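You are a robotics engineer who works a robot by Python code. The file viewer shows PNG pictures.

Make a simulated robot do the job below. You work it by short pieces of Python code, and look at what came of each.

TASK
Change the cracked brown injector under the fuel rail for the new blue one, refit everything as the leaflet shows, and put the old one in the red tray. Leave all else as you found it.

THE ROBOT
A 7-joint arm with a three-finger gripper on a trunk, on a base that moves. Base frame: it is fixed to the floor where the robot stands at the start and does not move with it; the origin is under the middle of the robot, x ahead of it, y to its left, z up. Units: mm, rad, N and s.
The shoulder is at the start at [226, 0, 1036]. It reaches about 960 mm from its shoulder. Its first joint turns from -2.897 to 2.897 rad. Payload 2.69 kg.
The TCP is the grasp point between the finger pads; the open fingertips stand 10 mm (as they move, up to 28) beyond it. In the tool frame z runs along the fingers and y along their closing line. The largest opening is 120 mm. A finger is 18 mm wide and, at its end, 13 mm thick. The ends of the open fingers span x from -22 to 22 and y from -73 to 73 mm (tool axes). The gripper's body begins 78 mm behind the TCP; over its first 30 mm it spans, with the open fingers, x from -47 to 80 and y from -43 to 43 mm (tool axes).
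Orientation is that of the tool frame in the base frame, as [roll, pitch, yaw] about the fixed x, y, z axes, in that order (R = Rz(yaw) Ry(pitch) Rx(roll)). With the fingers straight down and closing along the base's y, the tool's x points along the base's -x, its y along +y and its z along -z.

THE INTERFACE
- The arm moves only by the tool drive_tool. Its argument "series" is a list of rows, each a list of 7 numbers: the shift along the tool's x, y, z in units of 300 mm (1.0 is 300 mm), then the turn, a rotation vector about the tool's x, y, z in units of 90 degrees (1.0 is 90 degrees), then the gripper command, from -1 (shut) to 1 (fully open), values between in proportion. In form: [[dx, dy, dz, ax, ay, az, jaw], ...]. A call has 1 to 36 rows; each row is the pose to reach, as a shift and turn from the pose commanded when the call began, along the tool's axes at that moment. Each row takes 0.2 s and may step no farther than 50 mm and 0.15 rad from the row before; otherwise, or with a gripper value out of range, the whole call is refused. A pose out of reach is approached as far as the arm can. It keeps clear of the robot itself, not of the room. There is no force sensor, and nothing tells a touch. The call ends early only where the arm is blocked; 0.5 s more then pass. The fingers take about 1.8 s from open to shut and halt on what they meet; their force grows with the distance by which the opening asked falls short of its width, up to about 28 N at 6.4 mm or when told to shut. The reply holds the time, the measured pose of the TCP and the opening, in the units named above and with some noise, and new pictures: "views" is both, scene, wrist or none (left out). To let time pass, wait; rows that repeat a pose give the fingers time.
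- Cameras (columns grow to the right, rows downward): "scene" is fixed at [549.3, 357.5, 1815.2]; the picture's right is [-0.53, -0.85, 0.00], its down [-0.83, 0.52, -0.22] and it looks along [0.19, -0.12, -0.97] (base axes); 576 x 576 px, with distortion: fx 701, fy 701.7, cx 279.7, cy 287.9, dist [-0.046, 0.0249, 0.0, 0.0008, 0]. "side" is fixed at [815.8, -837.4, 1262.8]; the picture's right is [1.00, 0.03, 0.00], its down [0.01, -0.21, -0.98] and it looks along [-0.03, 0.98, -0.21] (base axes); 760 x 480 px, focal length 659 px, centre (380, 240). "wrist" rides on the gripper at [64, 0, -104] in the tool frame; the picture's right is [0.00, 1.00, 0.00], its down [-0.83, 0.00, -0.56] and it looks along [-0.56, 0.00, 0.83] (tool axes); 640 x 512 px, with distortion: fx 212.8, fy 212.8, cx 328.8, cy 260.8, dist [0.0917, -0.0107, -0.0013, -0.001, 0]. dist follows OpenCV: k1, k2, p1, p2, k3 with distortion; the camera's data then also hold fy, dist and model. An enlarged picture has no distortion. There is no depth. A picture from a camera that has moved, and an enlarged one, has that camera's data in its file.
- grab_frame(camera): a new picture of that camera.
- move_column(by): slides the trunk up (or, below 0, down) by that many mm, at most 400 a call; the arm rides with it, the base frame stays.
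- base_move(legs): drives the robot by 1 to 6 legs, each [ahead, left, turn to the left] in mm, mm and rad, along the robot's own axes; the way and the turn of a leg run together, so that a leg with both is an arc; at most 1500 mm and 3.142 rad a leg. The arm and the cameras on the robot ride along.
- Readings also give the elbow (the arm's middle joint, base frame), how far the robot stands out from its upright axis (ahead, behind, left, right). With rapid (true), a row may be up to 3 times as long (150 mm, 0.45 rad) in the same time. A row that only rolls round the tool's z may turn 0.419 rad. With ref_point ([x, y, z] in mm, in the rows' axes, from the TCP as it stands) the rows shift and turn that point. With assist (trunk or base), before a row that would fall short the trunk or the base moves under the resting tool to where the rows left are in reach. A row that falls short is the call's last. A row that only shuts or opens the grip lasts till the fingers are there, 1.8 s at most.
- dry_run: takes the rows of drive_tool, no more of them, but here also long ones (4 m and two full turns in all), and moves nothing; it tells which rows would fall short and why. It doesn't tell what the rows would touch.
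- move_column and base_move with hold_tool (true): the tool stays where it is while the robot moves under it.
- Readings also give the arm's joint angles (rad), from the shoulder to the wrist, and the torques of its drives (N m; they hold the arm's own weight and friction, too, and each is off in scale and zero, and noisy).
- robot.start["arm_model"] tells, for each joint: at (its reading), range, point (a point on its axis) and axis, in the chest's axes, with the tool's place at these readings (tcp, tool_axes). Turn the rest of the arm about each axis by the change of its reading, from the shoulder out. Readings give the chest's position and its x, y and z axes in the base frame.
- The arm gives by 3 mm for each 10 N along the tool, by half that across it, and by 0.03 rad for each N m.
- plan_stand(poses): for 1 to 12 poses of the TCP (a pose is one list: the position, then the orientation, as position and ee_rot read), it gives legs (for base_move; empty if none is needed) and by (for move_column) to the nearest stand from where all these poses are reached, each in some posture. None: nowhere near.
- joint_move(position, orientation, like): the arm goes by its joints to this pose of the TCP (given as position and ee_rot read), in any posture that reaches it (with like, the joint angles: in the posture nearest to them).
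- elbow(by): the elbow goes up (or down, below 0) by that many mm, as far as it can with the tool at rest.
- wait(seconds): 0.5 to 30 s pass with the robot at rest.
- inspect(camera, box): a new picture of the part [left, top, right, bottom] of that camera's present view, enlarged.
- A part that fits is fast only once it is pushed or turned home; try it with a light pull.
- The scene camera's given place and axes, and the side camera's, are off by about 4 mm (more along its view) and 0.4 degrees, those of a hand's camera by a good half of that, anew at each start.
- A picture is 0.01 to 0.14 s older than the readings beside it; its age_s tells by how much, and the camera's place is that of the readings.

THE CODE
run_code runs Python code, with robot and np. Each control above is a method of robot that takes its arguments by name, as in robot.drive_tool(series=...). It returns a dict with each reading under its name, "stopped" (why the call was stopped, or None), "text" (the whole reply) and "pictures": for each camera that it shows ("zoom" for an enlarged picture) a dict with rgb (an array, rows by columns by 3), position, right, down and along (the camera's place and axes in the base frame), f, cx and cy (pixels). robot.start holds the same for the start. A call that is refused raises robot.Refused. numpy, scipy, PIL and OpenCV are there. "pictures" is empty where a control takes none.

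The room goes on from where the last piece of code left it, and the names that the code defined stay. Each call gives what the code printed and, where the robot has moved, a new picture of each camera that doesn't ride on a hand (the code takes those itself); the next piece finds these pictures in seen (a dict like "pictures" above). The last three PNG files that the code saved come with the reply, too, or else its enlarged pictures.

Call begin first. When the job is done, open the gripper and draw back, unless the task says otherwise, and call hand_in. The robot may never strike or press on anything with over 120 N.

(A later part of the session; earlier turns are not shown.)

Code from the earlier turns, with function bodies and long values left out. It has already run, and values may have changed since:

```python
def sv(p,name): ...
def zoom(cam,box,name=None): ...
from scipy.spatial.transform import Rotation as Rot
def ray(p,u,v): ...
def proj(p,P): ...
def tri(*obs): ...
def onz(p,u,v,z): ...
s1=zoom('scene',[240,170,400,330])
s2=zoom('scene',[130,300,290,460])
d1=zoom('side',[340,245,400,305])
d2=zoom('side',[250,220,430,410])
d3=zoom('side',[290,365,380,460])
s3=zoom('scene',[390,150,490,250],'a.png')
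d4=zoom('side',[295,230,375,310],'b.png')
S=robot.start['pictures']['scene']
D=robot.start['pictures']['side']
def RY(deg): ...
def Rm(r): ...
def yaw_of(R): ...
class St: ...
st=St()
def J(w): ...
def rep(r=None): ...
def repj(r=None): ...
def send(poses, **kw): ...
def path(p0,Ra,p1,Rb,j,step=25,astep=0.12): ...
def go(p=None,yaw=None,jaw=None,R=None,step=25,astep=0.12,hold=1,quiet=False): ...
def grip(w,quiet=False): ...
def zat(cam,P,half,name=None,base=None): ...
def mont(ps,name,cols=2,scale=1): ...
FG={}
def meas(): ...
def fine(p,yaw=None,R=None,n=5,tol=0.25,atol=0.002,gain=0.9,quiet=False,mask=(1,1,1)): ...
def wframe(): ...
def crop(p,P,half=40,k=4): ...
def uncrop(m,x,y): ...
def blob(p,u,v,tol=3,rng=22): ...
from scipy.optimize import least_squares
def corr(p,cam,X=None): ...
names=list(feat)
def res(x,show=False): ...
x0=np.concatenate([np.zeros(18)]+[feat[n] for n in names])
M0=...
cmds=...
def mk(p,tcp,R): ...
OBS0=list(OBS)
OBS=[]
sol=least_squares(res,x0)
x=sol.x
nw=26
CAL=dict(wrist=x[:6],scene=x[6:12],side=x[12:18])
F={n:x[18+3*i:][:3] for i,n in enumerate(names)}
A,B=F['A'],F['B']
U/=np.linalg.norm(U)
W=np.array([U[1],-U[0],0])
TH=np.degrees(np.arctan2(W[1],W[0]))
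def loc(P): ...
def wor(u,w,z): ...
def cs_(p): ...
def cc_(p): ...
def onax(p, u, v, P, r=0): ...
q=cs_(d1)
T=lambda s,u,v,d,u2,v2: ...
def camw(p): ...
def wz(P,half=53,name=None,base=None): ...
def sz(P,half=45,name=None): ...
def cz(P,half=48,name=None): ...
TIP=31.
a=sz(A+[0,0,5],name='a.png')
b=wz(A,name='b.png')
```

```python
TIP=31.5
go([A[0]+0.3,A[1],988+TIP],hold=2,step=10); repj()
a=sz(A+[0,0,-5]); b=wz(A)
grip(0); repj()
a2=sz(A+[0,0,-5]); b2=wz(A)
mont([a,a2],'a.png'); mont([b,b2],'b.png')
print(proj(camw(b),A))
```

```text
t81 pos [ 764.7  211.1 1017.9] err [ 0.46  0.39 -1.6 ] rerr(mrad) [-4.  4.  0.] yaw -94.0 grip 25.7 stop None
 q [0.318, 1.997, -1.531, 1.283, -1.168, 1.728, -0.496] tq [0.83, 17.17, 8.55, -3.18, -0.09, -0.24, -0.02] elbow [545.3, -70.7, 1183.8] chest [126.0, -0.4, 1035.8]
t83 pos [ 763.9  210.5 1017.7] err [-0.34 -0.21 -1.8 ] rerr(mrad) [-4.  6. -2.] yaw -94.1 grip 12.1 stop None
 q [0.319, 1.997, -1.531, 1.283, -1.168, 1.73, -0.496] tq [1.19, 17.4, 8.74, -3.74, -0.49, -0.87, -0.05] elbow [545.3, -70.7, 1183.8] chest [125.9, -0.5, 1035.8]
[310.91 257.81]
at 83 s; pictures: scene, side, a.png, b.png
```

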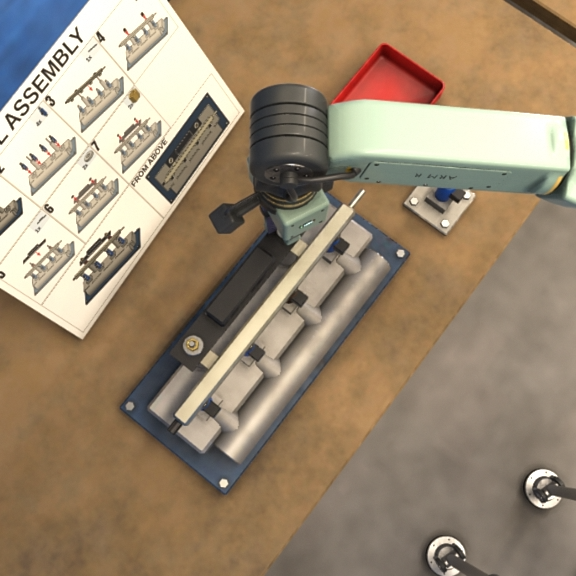

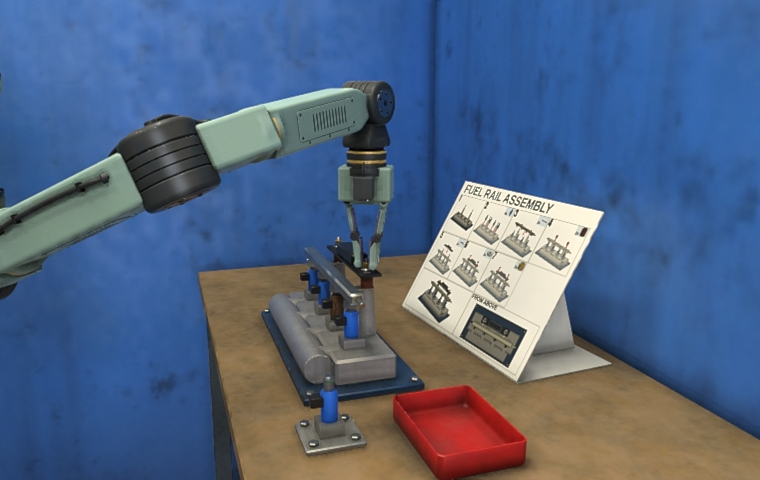

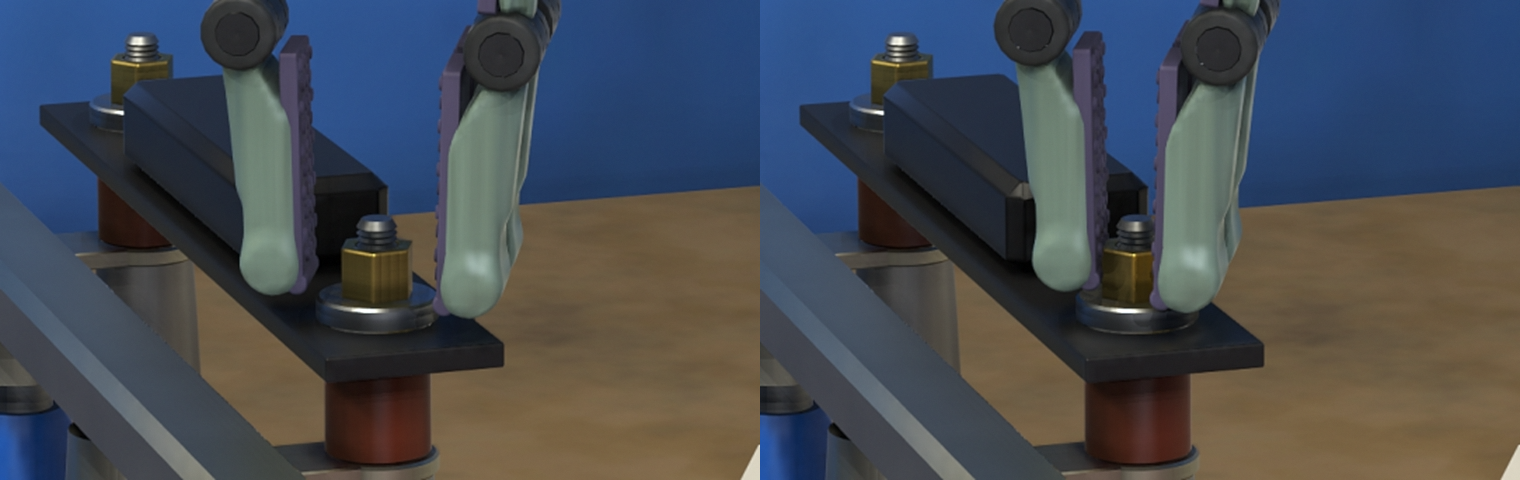

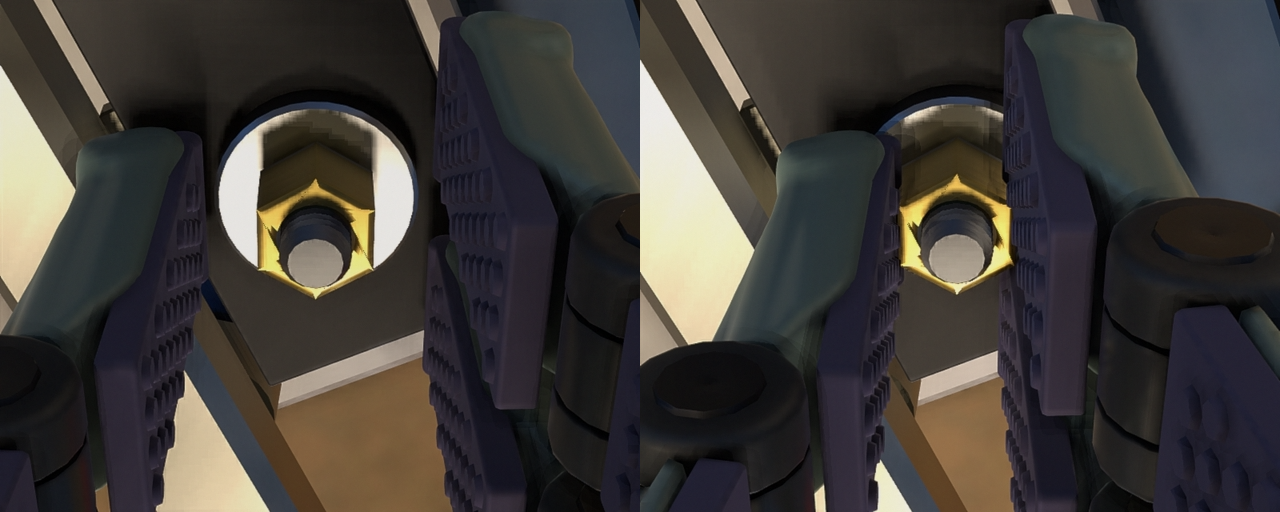

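```python
def tq(): return np.array(st.r['joint torques'])
for y in [-90,-84,-76,-64]:
    go(yaw=y,astep=0.06,quiet=True); print(y,round(yaw_of(Rm(st.r)),1),st.r['grip_width'],tq(),st.r['position'],st.r['stopped'])
a2=sz(A+[0,0,-5],name='a.png'); b2=wz(A,name='b.png')
```

```text
-90 -90.2 12.1 [ 1.06 16.88  8.2  -4.53 -0.74 -0.36 -0.13] [763.8, 210.3, 1017.7] None
-84 -84.3 12.1 [ 1.46 17.84  9.2  -4.51 -0.82 -0.36 -0.06] [763.9, 210.2, 1017.7] None
-76 -76.1 12.1 [ 1.   18.65  9.3  -4.98 -0.94 -1.1  -0.06] [763.9, 210.2, 1017.8] None
-64 -64.4 12.1 [ 1.2  17.38  8.98 -4.08 -0.9  -1.17 -0.08] [763.9, 210.0, 1017.8] None
at 86 s; pictures: scene, side, a.png, b.png
```

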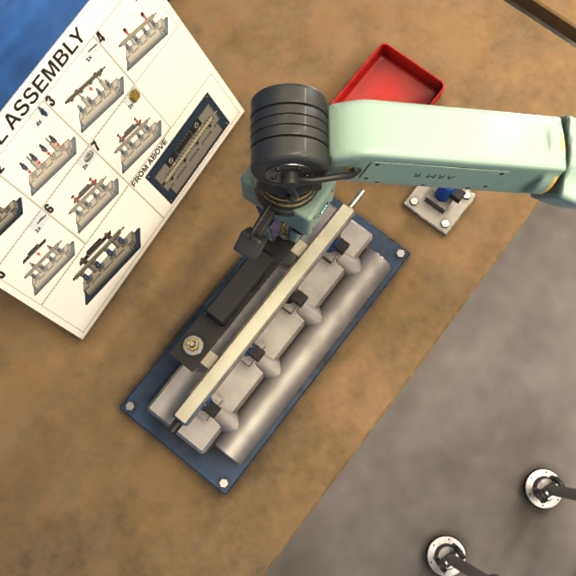

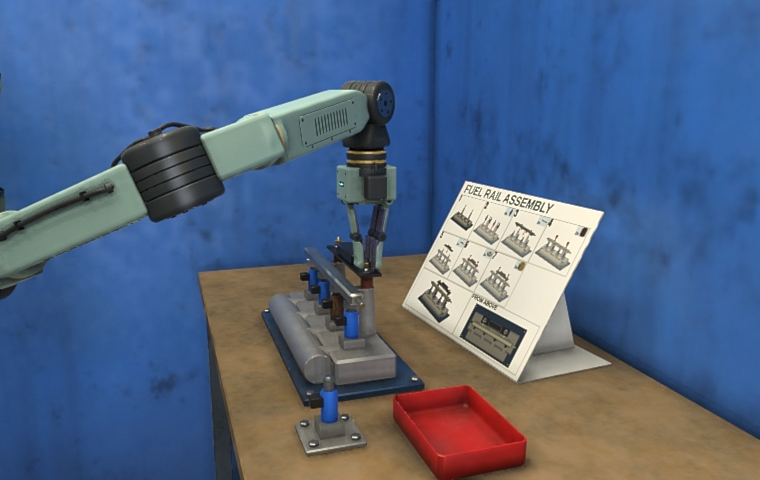

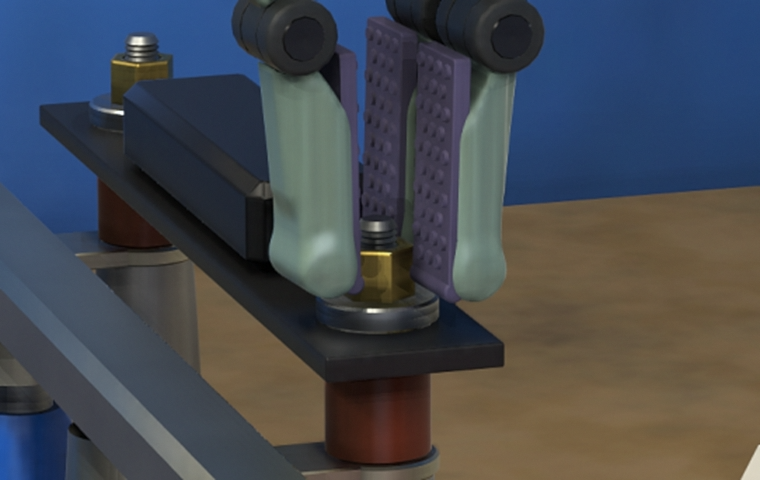

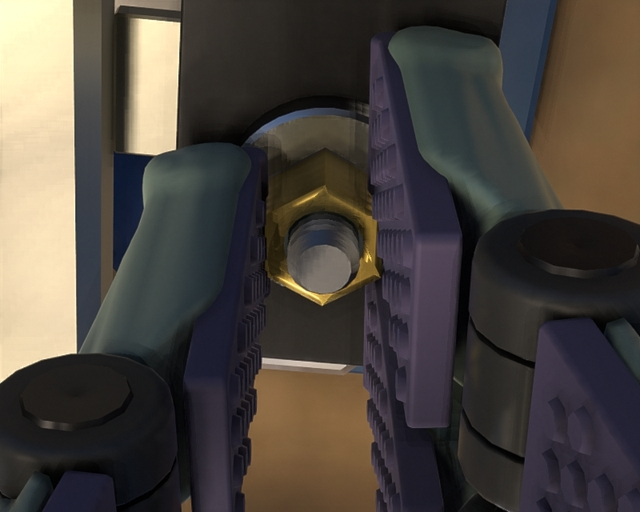

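```python
AM=robot.start['arm_model']
def fk(q):
    T=np.eye(4);ax=[];pt=[]
    for i in range(7):
        a=np.array(AM['axis'][i]);a=a/np.linalg.norm(a);p=np.array(AM['point'][i])
        ax.append(T[:3,:3]@a);pt.append(T[:3,:3]@p+T[:3,3])
        Rr=Rot.from_rotvec(a*(q[i]-AM['at'][i])).as_matrix();M=np.eye(4);M[:3,:3]=Rr;M[:3,3]=p-Rr@p;T=T@M
    return T[:3,:3]@np.array(AM['tcp'])+T[:3,3],T[:3,:3]@np.array(AM['tool_axes']).T,np.array(ax),np.array(pt)
SG=np.array([0.35,0.45,0.4,0.45,0.1,0.1,0.04])
def force(t0,r=None,ext=25):
    r=r or st.r; p,R,ax,pt=fk(r['joint angles']); c=p+R[:,2]*ext
    Jv=np.cross(ax,(c-pt)/1000.)
    dt=np.array(r['joint torques'])-t0
    f=np.linalg.lstsq((Jv/SG[:,None])[:6],(-dt/SG)[:6],rcond=None)[0]
    return np.round(f,1)   # force on the tool, base axes
def tavg(n=3):
    T=[]
    for i in range(n): st.r=robot.wait(seconds=0.5);T.append(tq())
    return np.mean(T,0)
t0A=np.array([0.9,17.15,8.5,-3.4,-0.08,-0.2,-0.03])
print(fk(st.r['joint angles'])[0]+st.r['chest position'],force(t0A))
for y,dz in [(-34,0.1),(-4,0.1),(26,0.15)]:
    go(st.p+[0,0,dz],yaw=y,quiet=True); print(y,round(yaw_of(Rm(st.r)),1),st.r['grip_width'],tq(),force(t0A),st.r['position'],st.r['stopped'])
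b1_=wz(A)
grip(24); repj(); b2=wz(A); mont([b1_,b2],'b.png')
go(yaw=-94,astep=0.3,quiet=True) if False else go(yaw=-94,astep=0.14); repj()
a2=sz(A+[0,0,-5],name='a.png')
```

```text
[ 763.71  209.92 1018.48] [-4.6 -1.5 -0.5]
-34 -34.3 12.1 [ 0.45 17.08  8.97 -2.59 -0.46 -1.02  0.01] [-2.7 -2.   0.3] [764.2, 209.5, 1017.4] None
-4 -4.0 12.1 [ 0.28 17.96  9.8  -2.29 -0.43 -1.14  0.05] [-2.7 -2.5 -1.7] [764.5, 209.4, 1017.5] None
26 25.8 12.1 [ 0.46 17.14  8.75 -1.97 -0.07 -0.41  0.04] [-0.1 -0.9  0.2] [764.7, 209.5, 1017.6] None
t91 pos [ 764.4  210.2 1018.6] err [ 0.16 -0.51 -1.25] rerr(mrad) [ 1. -3. -1.] yaw 25.9 grip 24.0 stop None
 q [0.305, 1.868, -1.361, 1.288, -1.335, 1.845, -2.546] tq [1.08, 17.38, 8.67, -1.36, -0.1, -0.19, 0.02] elbow [561.8, -68.6, 1148.1] chest [126.0, -0.4, 1035.8]
t94 pos [ 765.   211.1 1018.4] err [ 0.76  0.39 -1.45] rerr(mrad) [-6. -2. -5.] yaw -94.3 grip 24.0 stop None
 q [0.319, 1.988, -1.517, 1.286, -1.185, 1.737, -0.487] tq [0.42, 17.16, 8.16, -3.41, -0.02, -0.31, -0.03] elbow [550.6, -68.4, 1184.2] chest [126.0, -0.4, 1035.8]
at 94 s; pictures: scene, side, b.png, a.png
```

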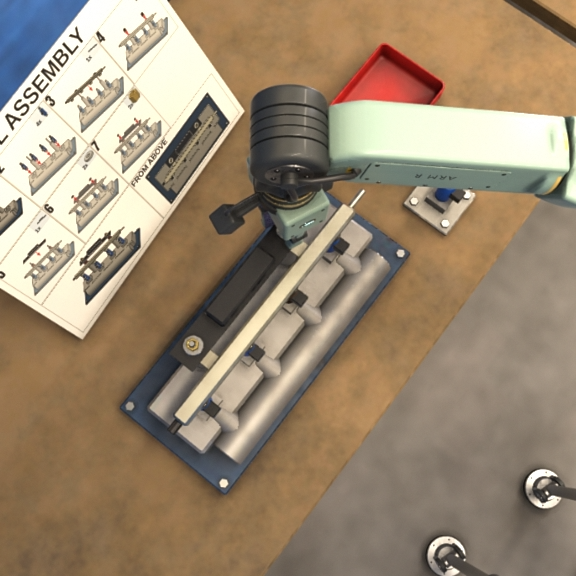

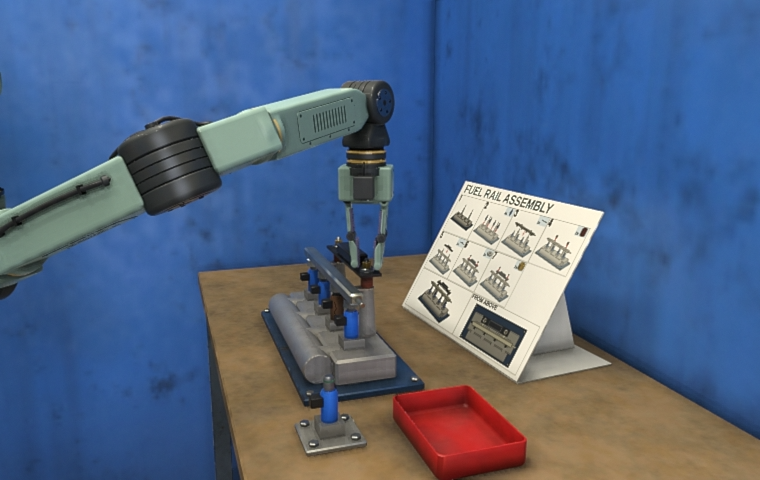

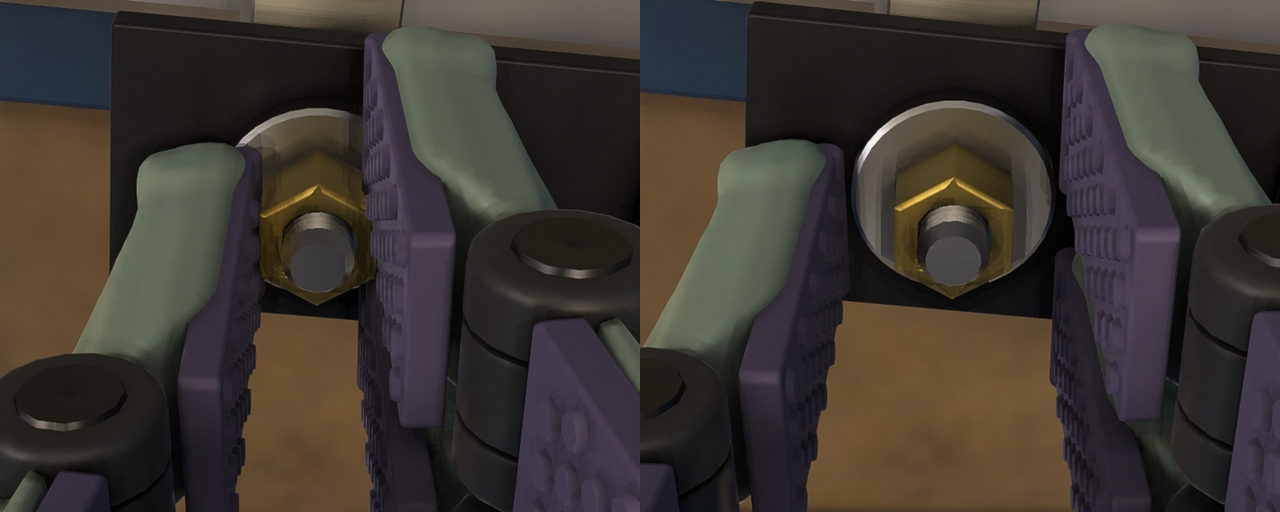

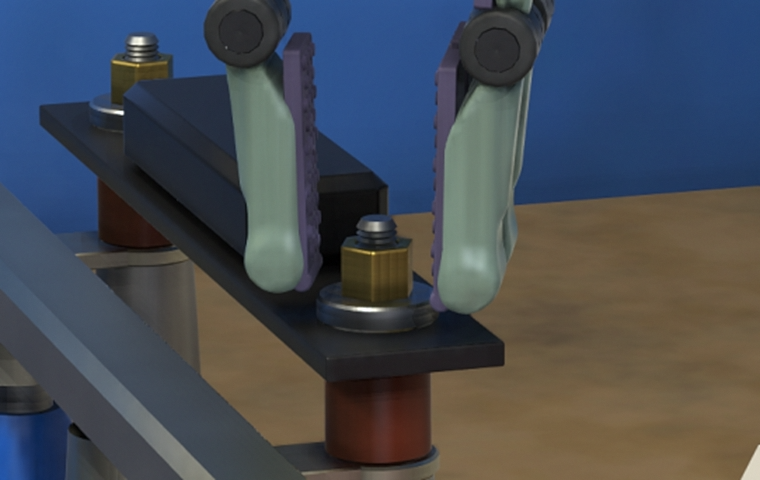

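```python
def turn(y0,y1,dz=0,astep=0.14,hold=1,jaw=None):
    n=int(np.ceil(abs(np.radians(y1-y0))/astep)); p0=st.p.copy(); j=st.jaw if jaw is None else jaw
    ps=[(p0+[0,0,dz*k/n],RY(y0+(y1-y0)*k/n),j) for k in range(1,n+1)]; ps+=[ps[-1]]*hold
    # keep each call under half a turn
    m=int(2.9/astep)
    for i in range(0,len(ps),m):
        r=send(ps[i:i+m])
        if r['stopped']: raise RuntimeError('stopped')
    st.yaw=y1
    return r
st.yaw=-94
CAx=np.array([763.8,210.4]); turnsA=120
def stroke(C,z0,pitch,y0=-274,y1=26,t0=None,wopen=24,release=True):
    turn(st.yaw,y0); go([C[0],C[1],z0],quiet=True,step=10); 
    grip(0,quiet=True); g0=st.r['grip_width']; f0=force(t0); tqs=tq()
    ym=(y0+y1)/2; dz=pitch*(y1-y0)/720
    turn(y0,ym,dz); f1=force(t0);g1=st.r['grip_width'];t1=tq()[6]; turn(ym,y1,dz)
    print('z %.1f'%st.p[2],'grip',g0,g1,st.r['grip_width'],'F',f0,f1,force(t0),'t7',tqs[6],t1,tq()[6],'q7',st.r['joint angles'][6])
    if release: grip(wopen,quiet=True)
for k in range(2):
    stroke(CAx,988+TIP+1.25*turnsA/360,1.25,t0=t0A); turnsA+=300
turn(26,-94)
a2=sz(A+[0,0,-5],name='a.png')
```

```text
z 1021.0 grip 13.1 11.4 11.4 F [0.1 0.2 1.1] [-2.3  0.9 -0.2] [ 0.5 -1.   0.6] t7 -0.03 0.03 0.06 q7 -2.55
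z 1022.0 grip 12.0 11.6 11.6 F [ 2.  -1.1  0.7] [-2.3  0.3 -0.1] [1.1 0.  0.8] t7 -0.02 0.01 0.03 q7 -2.552
at 134 s; pictures: scene, side, a.png
```

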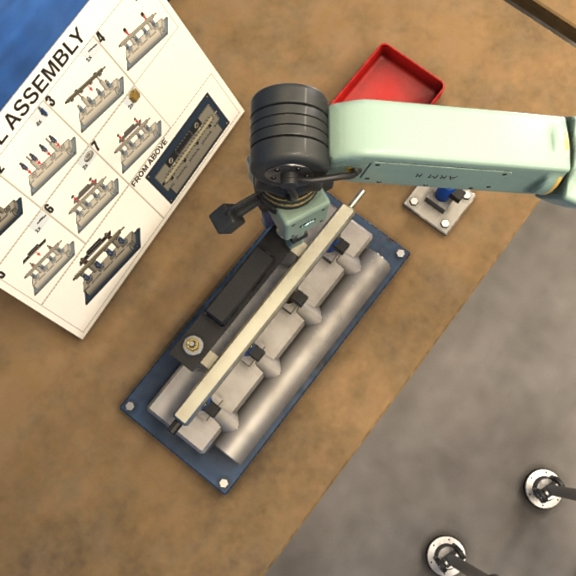

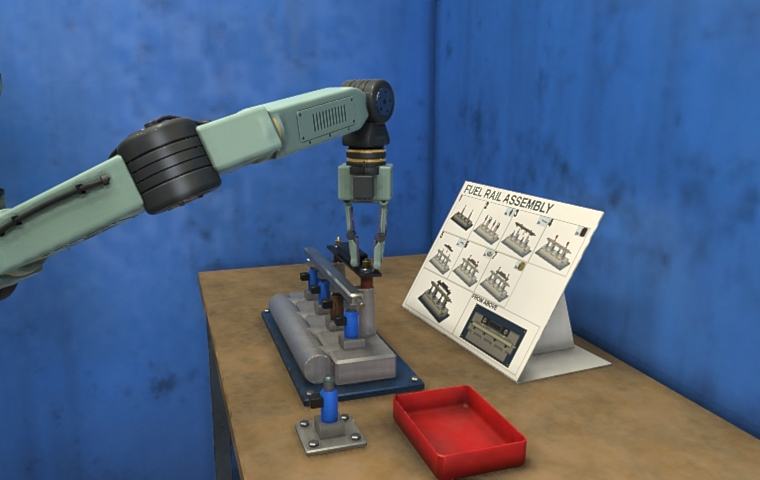

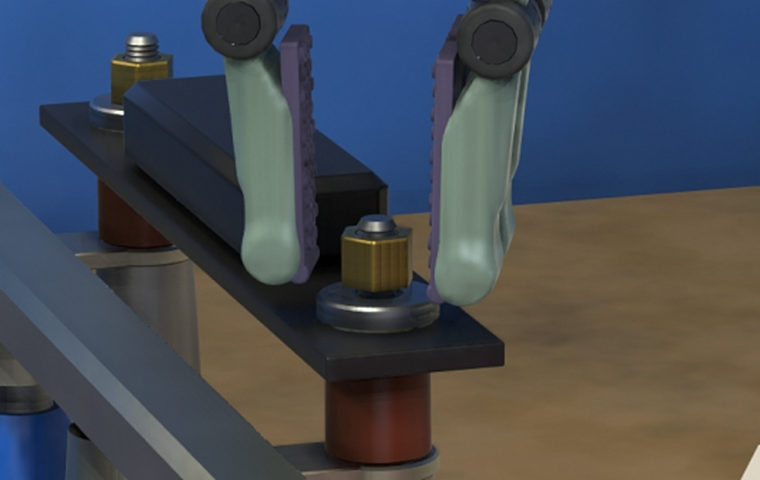

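```python
def pull(t0,d=2.0):
    p=st.p.copy(); go(p+[0,0,d],quiet=True,hold=2); f=force(tavg(2)*0+t0); f=(f+force(t0,robot.wait(seconds=0.5)))/2
    return p,f
for k in range(5):
    stroke(CAx,988+TIP+1.25*turnsA/360,1.25,t0=t0A,release=False); turnsA+=300
    p,f=pull(t0A); print('  turns',turnsA,'pull',f,st.r['position'])
    if f[2]>-2.5: print('maybe free'); break
    go(p,quiet=True); grip(24,quiet=True)
else:
    turn(26,-94)
a2=sz(A+[0,0,0],name='a.png')
```

```text
z 1023.0 grip 12.2 11.8 11.8 F [1.3 0.6 0.8] [-2.1  0.7 -0.1] [ 2.3 -1.1 -0.3] t7 0.04 -0.06 0.0 q7 -2.541
  turns 1020 pull [-0.7 -0.9 -5.4] [763.7, 210.8, 1023.2]
z 1024.1 grip 11.9 11.6 11.6 F [ 2.2 -0.5  1.1] [ 0.  -0.1 -0.2] [ 0.6 -0.4 -0.2] t7 -0.05 0.02 0.04 q7 -2.545
  turns 1320 pull [ 2.2  -1.95 -4.5 ] [764.3, 209.9, 1022.8]
z 1025.1 grip 12.1 12.1 12.1 F [2.6 0.3 0.8] [-0.  -0.1  0.2] [ 0.7 -0.3  0.1] t7 -0.03 0.03 0.05 q7 -2.555
  turns 1620 pull [ 0.15 -1.    0.15] [765.6, 210.9, 1025.2]
maybe free
at 197 s; pictures: scene, side, a.png
```

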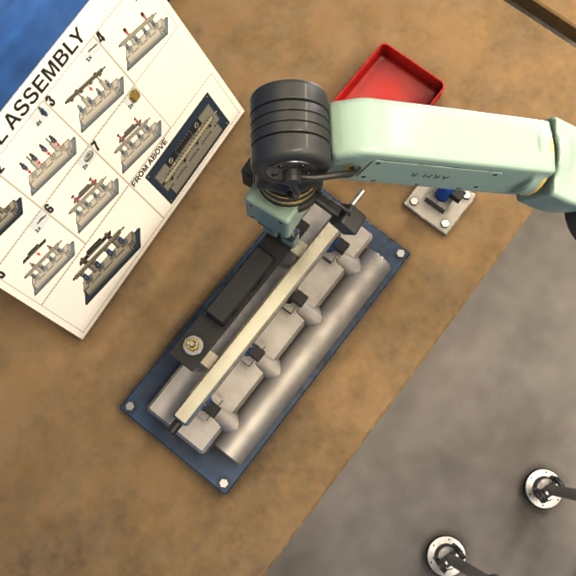

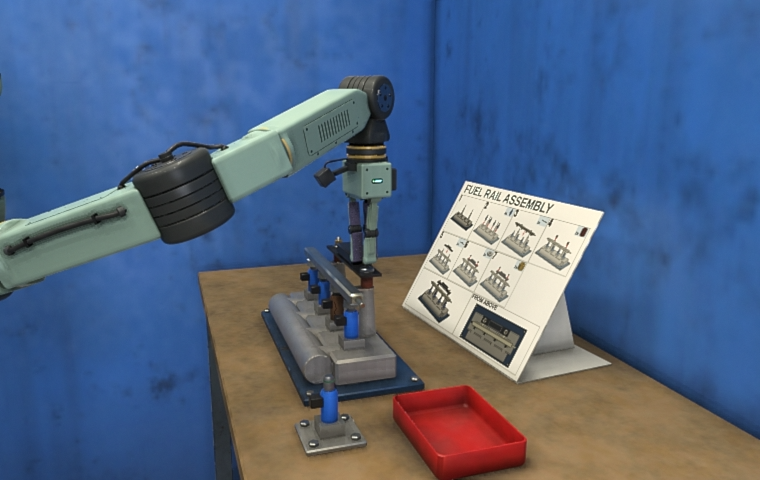

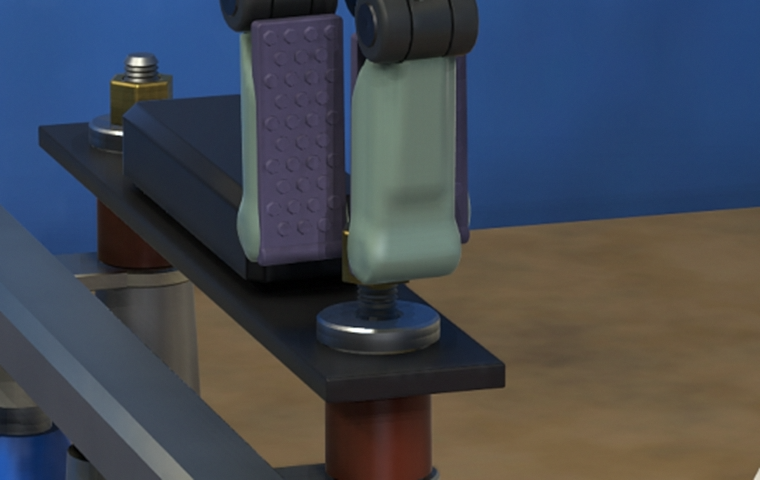

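```python
for dz in [2,3,4,6,10]:
    go(st.p+[0,0,dz],quiet=True,step=3); print(st.p[2],force(t0A),st.r['grip_width'])
    if force(t0A)[2]<-5: break
a=sz(A+[0,0,0],name='a.png'); b=wz(st.p-[0,0,TIP-8],name='b.png')
nutA_ref=b
```

```text
1029.1249999999998 [ 0.2 -0.3 -0.5] 12.1
1032.1249999999998 [ 0.2 -0.1  0.2] 12.1
1036.1249999999998 [ 0.5 -0.  -0.5] 12.1
1042.1249999999998 [ 0.2 -0.3  0.5] 12.1
1052.1249999999998 [ 0.5 -0.1  0.1] 12.1
at 200 s; pictures: scene, side, a.png, b.png
```

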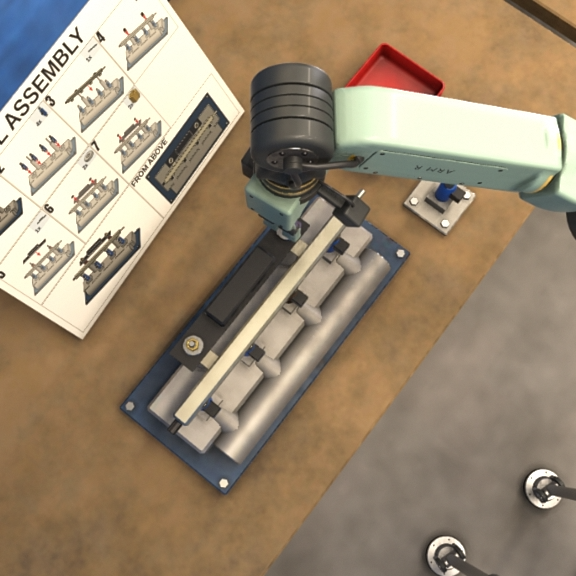

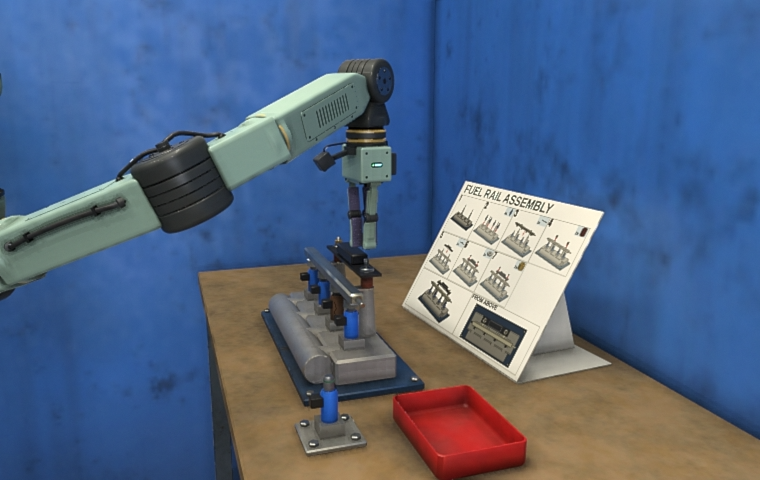

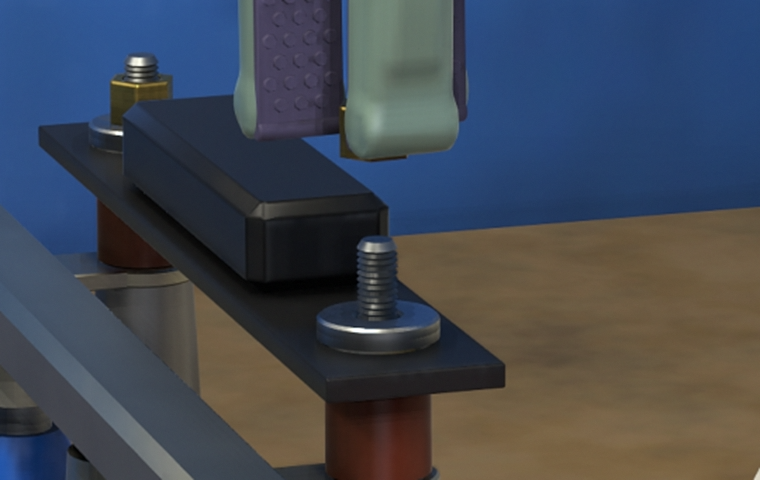

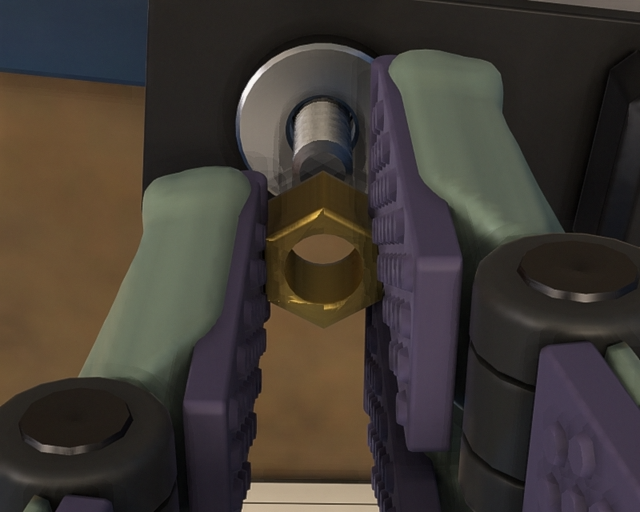

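```python
Pc=tri((cc_(s1),244,33),(cs_(d2),592,412))[0]; print('plate top corner',loc(Pc),'bottom',onax(cs_(d2),592,425,Pc))
Pc=tri((cc_(s3),492,263),(cs_(d3),238,443))[0]; print('stand corner',loc(Pc),'bottom',onax(cs_(d3),238,461,Pc))
for n,(u,v) in dict(edge1=(265,575),edge2=(575,165),pl1=(307,179),pl2=(410,254),pl3=(225,493),pl4=(120,407),leaf1=(244,111),leaf2=(82,337)).items(): print(n,loc(onz(cc_(S),u,v,821)))
def goy(p,yaw,step=30,hold=1,quiet=False,jaw=None):
    # straight line, yaw taken as an unwrapped number
    p=np.array(p,float);p0=st.p.copy();y0=st.yaw;j=st.jaw if jaw is None else jaw
    n=int(max(1,np.ceil(np.linalg.norm(p-p0)/step),np.ceil(abs(np.radians(yaw-y0))/0.14)))
    ps=[(p0+(p-p0)*k/n,RY(y0+(yaw-y0)*k/n),j) for k in range(1,n+1)]; ps+=[ps[-1]]*hold
    for i in range(0,len(ps),20):
        r=send(ps[i:i+20])
        if r['stopped']: raise RuntimeError('stopped')
    st.yaw=yaw
    if not quiet: rep()
YC=TH-90
PK=dict(nutA=(-120,-185),nutB=(-65,-185),wA=(-10,-185),wB=(45,-185),sA=(100,-185),sB=(155,-185))
goy([st.p[0],st.p[1],1065],26,quiet=True)
goy(wor(*PK['nutA'],1065),YC); repj()
goy(wor(*PK['nutA'],950),YC); repj()
goy(wor(*PK['nutA'],821+TIP+15),YC,step=15); repj()
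a=sz(st.p-[0,0,TIP],name='a.png')
```

```text
plate top corner [-123.79   53.56  829.01] bottom (0.83, 820.66)
stand corner [-258.9  -159.63  823.88] bottom (-0.12, 818.92)
edge1 [ 353.65 -240.27  821.  ]
edge2 [-395.36 -251.8   821.  ]
pl1 [-125.45   55.55  821.  ]
pl2 [-125.59 -134.48  821.  ]
pl3 [ 303.84 -131.99  821.  ]
pl4 [303.98  56.42 821.  ]
leaf1 [-154.44  199.79  821.  ]
leaf2 [262.55 163.84 821.  ]
t204 pos [ 631.6   34.9 1063.1] err [ 0.37  0.3  -1.9 ] rerr(mrad) [ 3.  3. -0.] yaw -70.0 grip 11.6 stop None
 q [0.995, 2.026, -1.173, 1.868, -1.005, 1.775, -0.897] tq [0.61, 11.75, 7.7, -4.72, -0.08, -0.15, -0.03] elbow [426.4, -251.2, 1207.2] chest [125.5, -0.2, 1037.0]
t206 pos [632.   34.3 948.9] err [ 0.77 -0.3  -1.1 ] rerr(mrad) [2. 3. 4.] yaw -69.8 grip 11.6 stop None
 q [1.009, 1.892, -1.349, 2.053, -1.182, 1.607, -0.836] tq [0.85, 11.7, 8.6, -3.33, -0.03, -0.17, -0.04] elbow [437.1, -269.4, 1156.6] chest [125.4, -0.3, 1037.0]
t207 pos [630.4  34.  867.2] err [-0.83 -0.6  -0.3 ] rerr(mrad) [2. 3. 4.] yaw -69.8 grip 11.6 stop None
 q [1.0, 1.801, -1.515, 2.126, -1.342, 1.496, -0.799] tq [0.99, 11.75, 9.47, -1.97, -0.05, -0.29, -0.04] elbow [442.9, -275.7, 1120.9] chest [125.4, -0.3, 1037.0]
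at 207 s; pictures: scene, side, a.png
```

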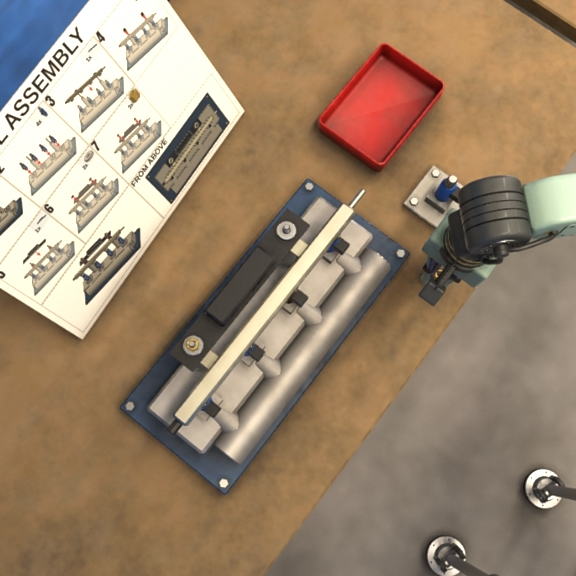

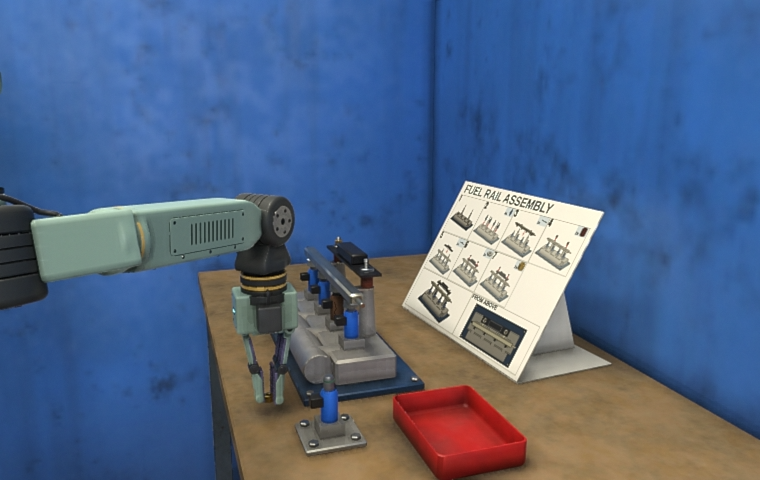

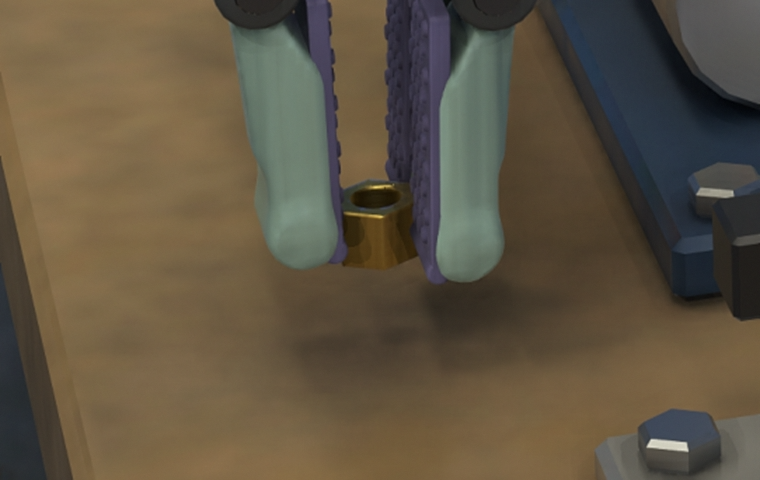

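```python
def favg(t0,n=2):
    return np.mean([force(t0)]+[force(t0,robot.wait(seconds=0.5)) for i in range(n-1)],0)
def down(zmin,step=0.7,thr=2.5,t0=None,verbose=True):
    t0=tavg(3) if t0 is None else t0; log=[]
    while st.p[2]>zmin+1e-6:
        r=go([st.p[0],st.p[1],max(zmin,st.p[2]-step)],quiet=True,hold=1); f=force(t0)
        if f[2]>thr*0.7: f=favg(t0,3)
        log.append((round(st.p[2],1),*np.round(f,1).tolist()))
        if f[2]>thr or r['stopped']: break
    if verbose: print([tuple(float(x) for x in l) for l in log])
    return f[2]>thr,t0
go([st.p[0],st.p[1],857],step=5,quiet=True)
hit,t0=down(848)
print(hit,st.p,st.r['grip_width'])
a=sz(st.p-[0,0,TIP],name='a.png'); b=wz(st.p-[0,0,TIP-8],name='b.png')
```

```text
[(856.3, -0.3, -0.6, 1.1), (855.6, -0.0, -0.2, 0.6), (854.9, -0.1, -0.4, 0.4), (854.2, 0.1, -0.1, 0.3), (853.5, -0.0, -0.4, -0.0), (852.8, 0.0, -0.4, 0.2), (852.1, -0.0, -0.2, -0.4), (851.4, -0.1, -0.3, 0.7), (850.7, 0.1, -0.5, 2.0), (850.0, 0.2, -0.4, 3.0)]
True [631.23  34.6  850.  ] 11.6
at 217 s; pictures: scene, side, a.png, b.png
```

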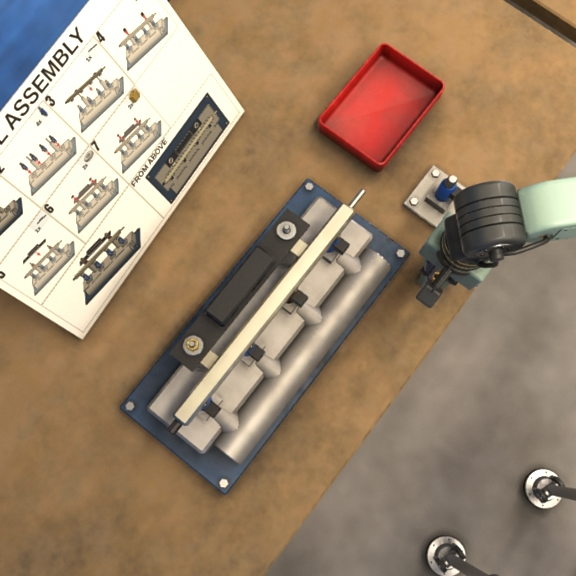

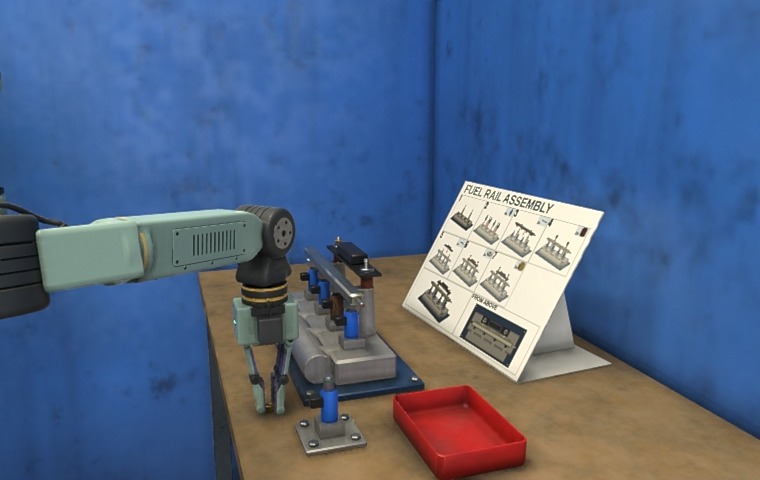

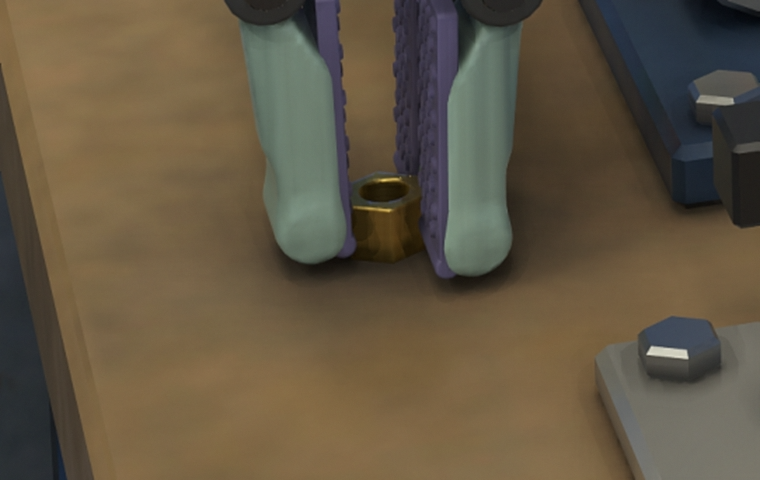

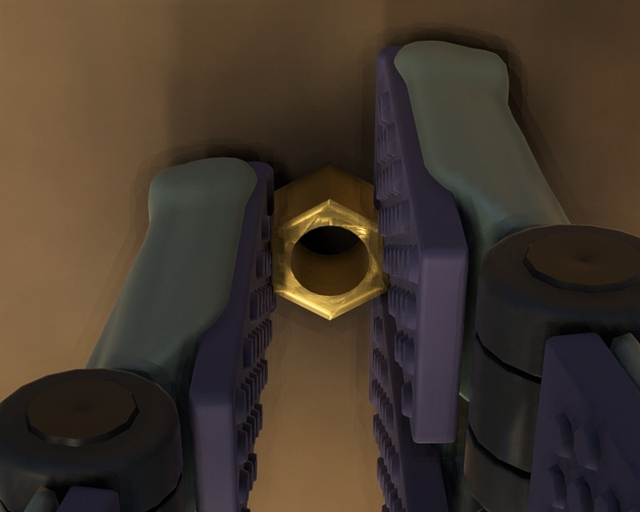

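```python
def wf(name=None,box=(276,226,382,311)):
    p=zoom('wrist',box,name); p['tcp'],p['R']=meas(); p['cp'],p['cR']=st.p.copy(),st.R.copy(); return p
def intool(p,u,v,zt):
    # tool-frame point of a pixel, on the plane z=zt of the tool
    q=corr(mk(p,np.zeros(3),np.eye(3)),'wrist'); o,d=ray(q,u,v); return o+d*(zt-o[2])/d[2]
REL={}
go([st.p[0],st.p[1],851.2],quiet=True); REL['nutA']=(st.p.copy(),st.yaw); b0=wf()
grip(24); b1_=wf()
go(st.p+[0,0,30],step=8,quiet=True); a=sz(REL['nutA'][0]-[0,0,TIP],name='a.png')
goy([st.p[0],st.p[1],1065],YC,quiet=True)
CBx=np.array([B[0]-0.1,B[1]-0.3])
goy([*CBx,1065],-94); goy([*CBx,1040],-94,quiet=True);goy([*CBx,988+TIP],-94,step=8); repj()
t0B=tavg(4)
b2=wf(); mont([b0,b1_,b2],'b.png',cols=3); a=sz(B,name='c.png')
print(proj(camw(b2),B))
```

```text
t218 pos [631.6  34.5 851.4] err [ 0.37 -0.1   0.2 ] rerr(mrad) [2. 3. 4.] yaw -69.8 grip 24.0 stop None
t224 pos [ 702.6  379.2 1063.5] err [ 0.37 -0.18 -1.5 ] rerr(mrad) [-0. -3.  2.] yaw -93.9 grip 24.0 stop None
t226 pos [ 703.1  379.  1017.8] err [ 0.87 -0.38 -1.7 ] rerr(mrad) [-1. -3.  2.] yaw -93.9 grip 24.0 stop None
 q [-0.07, 1.986, -1.58, 1.129, -1.192, 1.737, -0.274] tq [1.23, 18.05, 7.95, -2.86, -0.12, -0.31, 0.04] elbow [551.0, 61.3, 1182.8] chest [125.5, -0.3, 1036.6]
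[314.48  86.02]
at 228 s; pictures: scene, side, a.png, b.png, c.png
```

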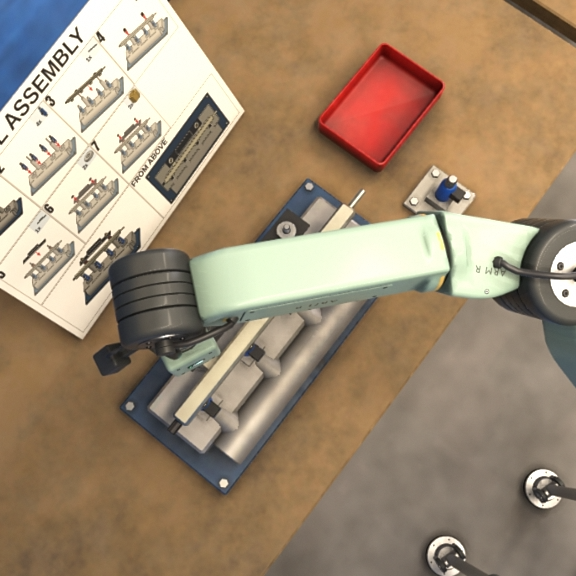

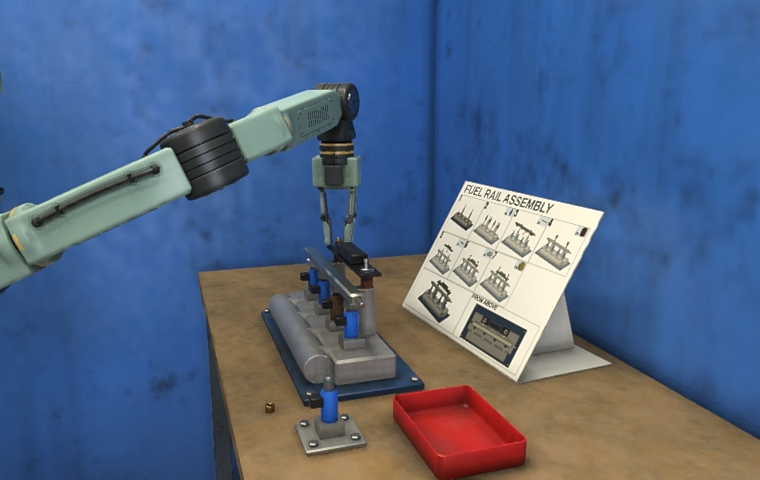

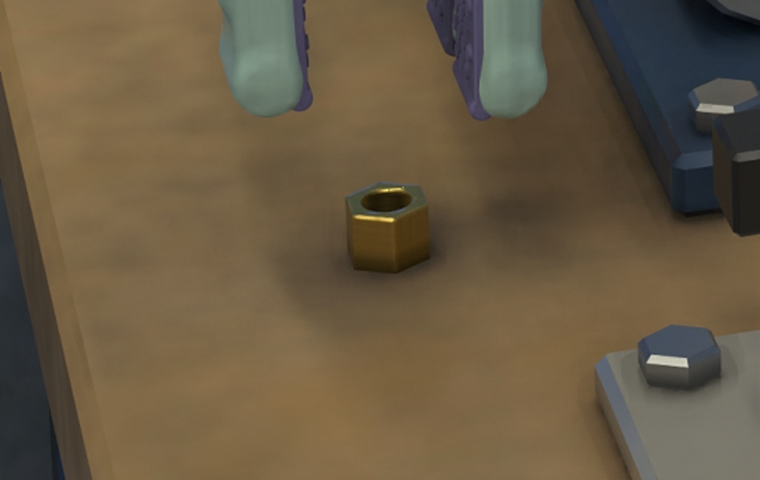

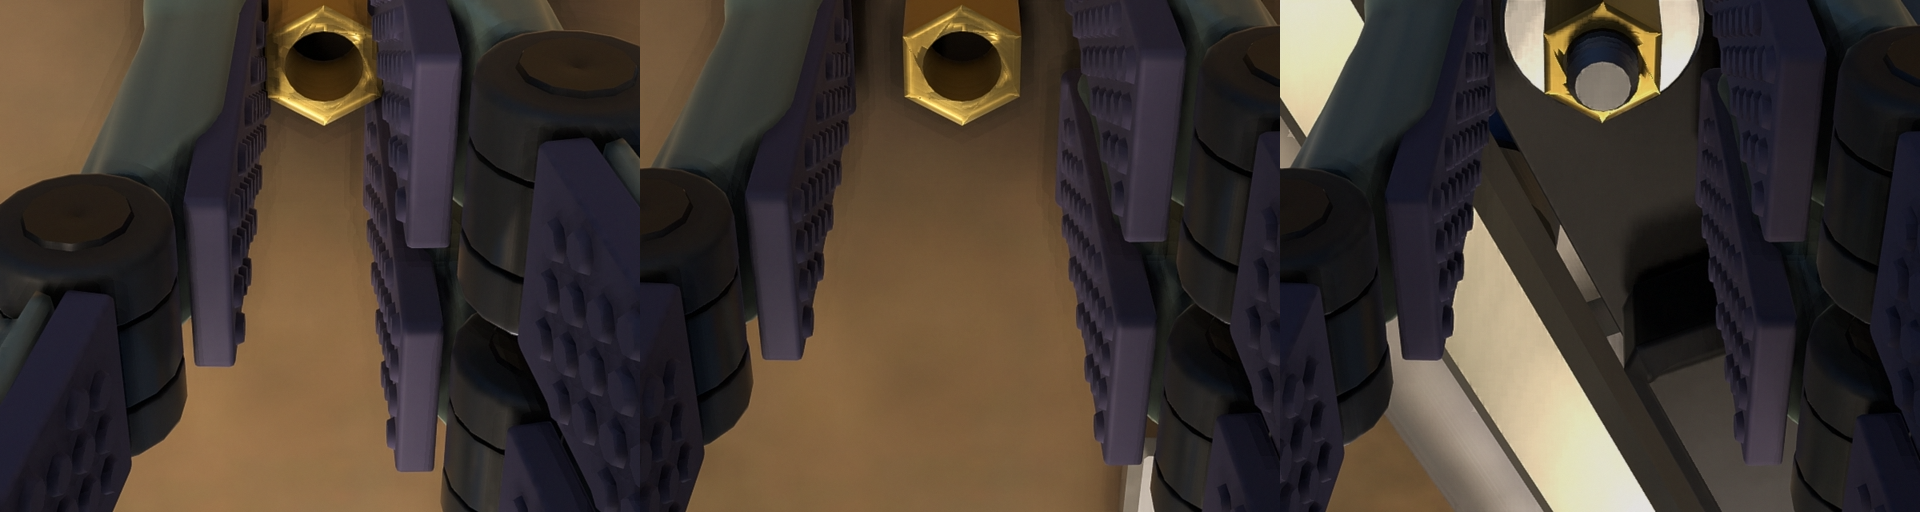

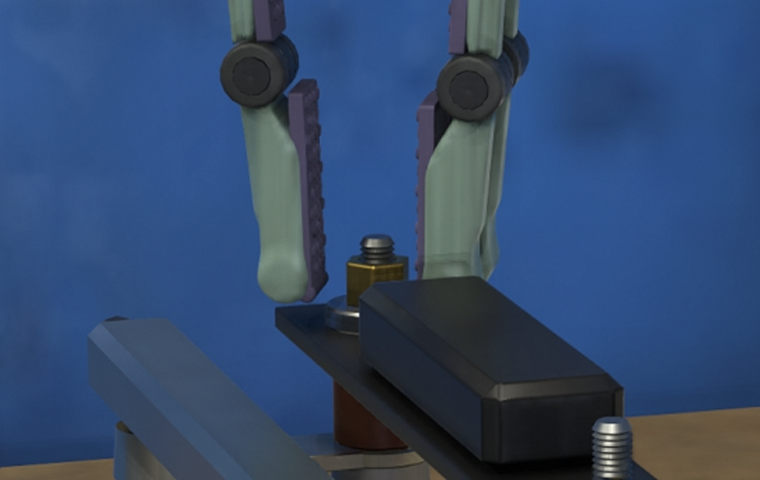

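```python
def wf(name=None,box=(276,194,382,279)):
    p=zoom('wrist',box,name); p['tcp'],p['R']=meas(); p['cp'],p['cR']=st.p.copy(),st.R.copy(); return p
grip(0); print(force(t0B))
for y in [-91,-88,-84,-76]:
    goy(st.p,y,quiet=True); print(y,st.r['grip_width'],tq()[6],force(t0B))
turn(-76,26,0.4); print(st.r['grip_width'],force(t0B)); b0=wf(); grip(24,quiet=True); turnsB=120
for k in range(4):
    stroke(CBx,988+TIP+1.25*turnsB/360,1.25,t0=t0B,release=False); turnsB+=300
    if k>=2:
        p,f=pull(t0B); print('  turns',turnsB,'pull',f)
        if f[2]>-2.5: print('maybe free'); break
        go(p,quiet=True)
    grip(24,quiet=True)
b1_=wf(); mont([b0,b1_],'b.png'); a=sz(B,name='a.png')
```

```text
t229 pos [ 703.1  379.3 1017.9] err [ 0.87 -0.08 -1.6 ] rerr(mrad) [-0. -5.  1.] yaw -93.9 grip 12.8 stop None
[ 1.1  0.7 -0. ]
-91 11.7 -0.1 [-0.2  0.1 -0.7]
-88 11.7 -0.1 [-0.3  0.2 -0.3]
-84 11.7 -0.07 [ 0.  -0.   0.5]
-76 11.7 -0.03 [ 0.1 -0.1  0.2]
11.7 [ 0.3 -0.1 -2.3]
z 1021.0 grip 12.2 11.5 11.5 F [2.2 0.5 0.7] [-2.3  0.  -2.8] [ 0.3 -0.7 -2.3] t7 0.0 -0.05 0.03 q7 -2.342
z 1022.0 grip 12.1 11.8 11.8 F [ 1.7  0.2 -0.1] [-2.4  1.1 -0.3] [ 1.7 -0.6 -0.4] t7 0.01 -0.01 -0.04 q7 -2.337
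z 1023.0 grip 11.8 11.6 11.6 F [ 0.6  0.5 -0.3] [-2.   1.2 -0.3] [ 0.6  0.1 -0.4] t7 -0.01 0.01 0.04 q7 -2.339
  turns 1020 pull [-1.   -0.8  -5.55]
z 1024.1 grip 11.7 11.6 11.6 F [2.2 1.3 0.8] [-2.4  0.8 -0.1] [ 2.4 -0.8 -0.6] t7 -0.04 0.02 0.04 q7 -2.335
  turns 1320 pull [-0.3 -1.2 -5.5]
at 321 s; pictures: scene, side, b.png, a.png
```

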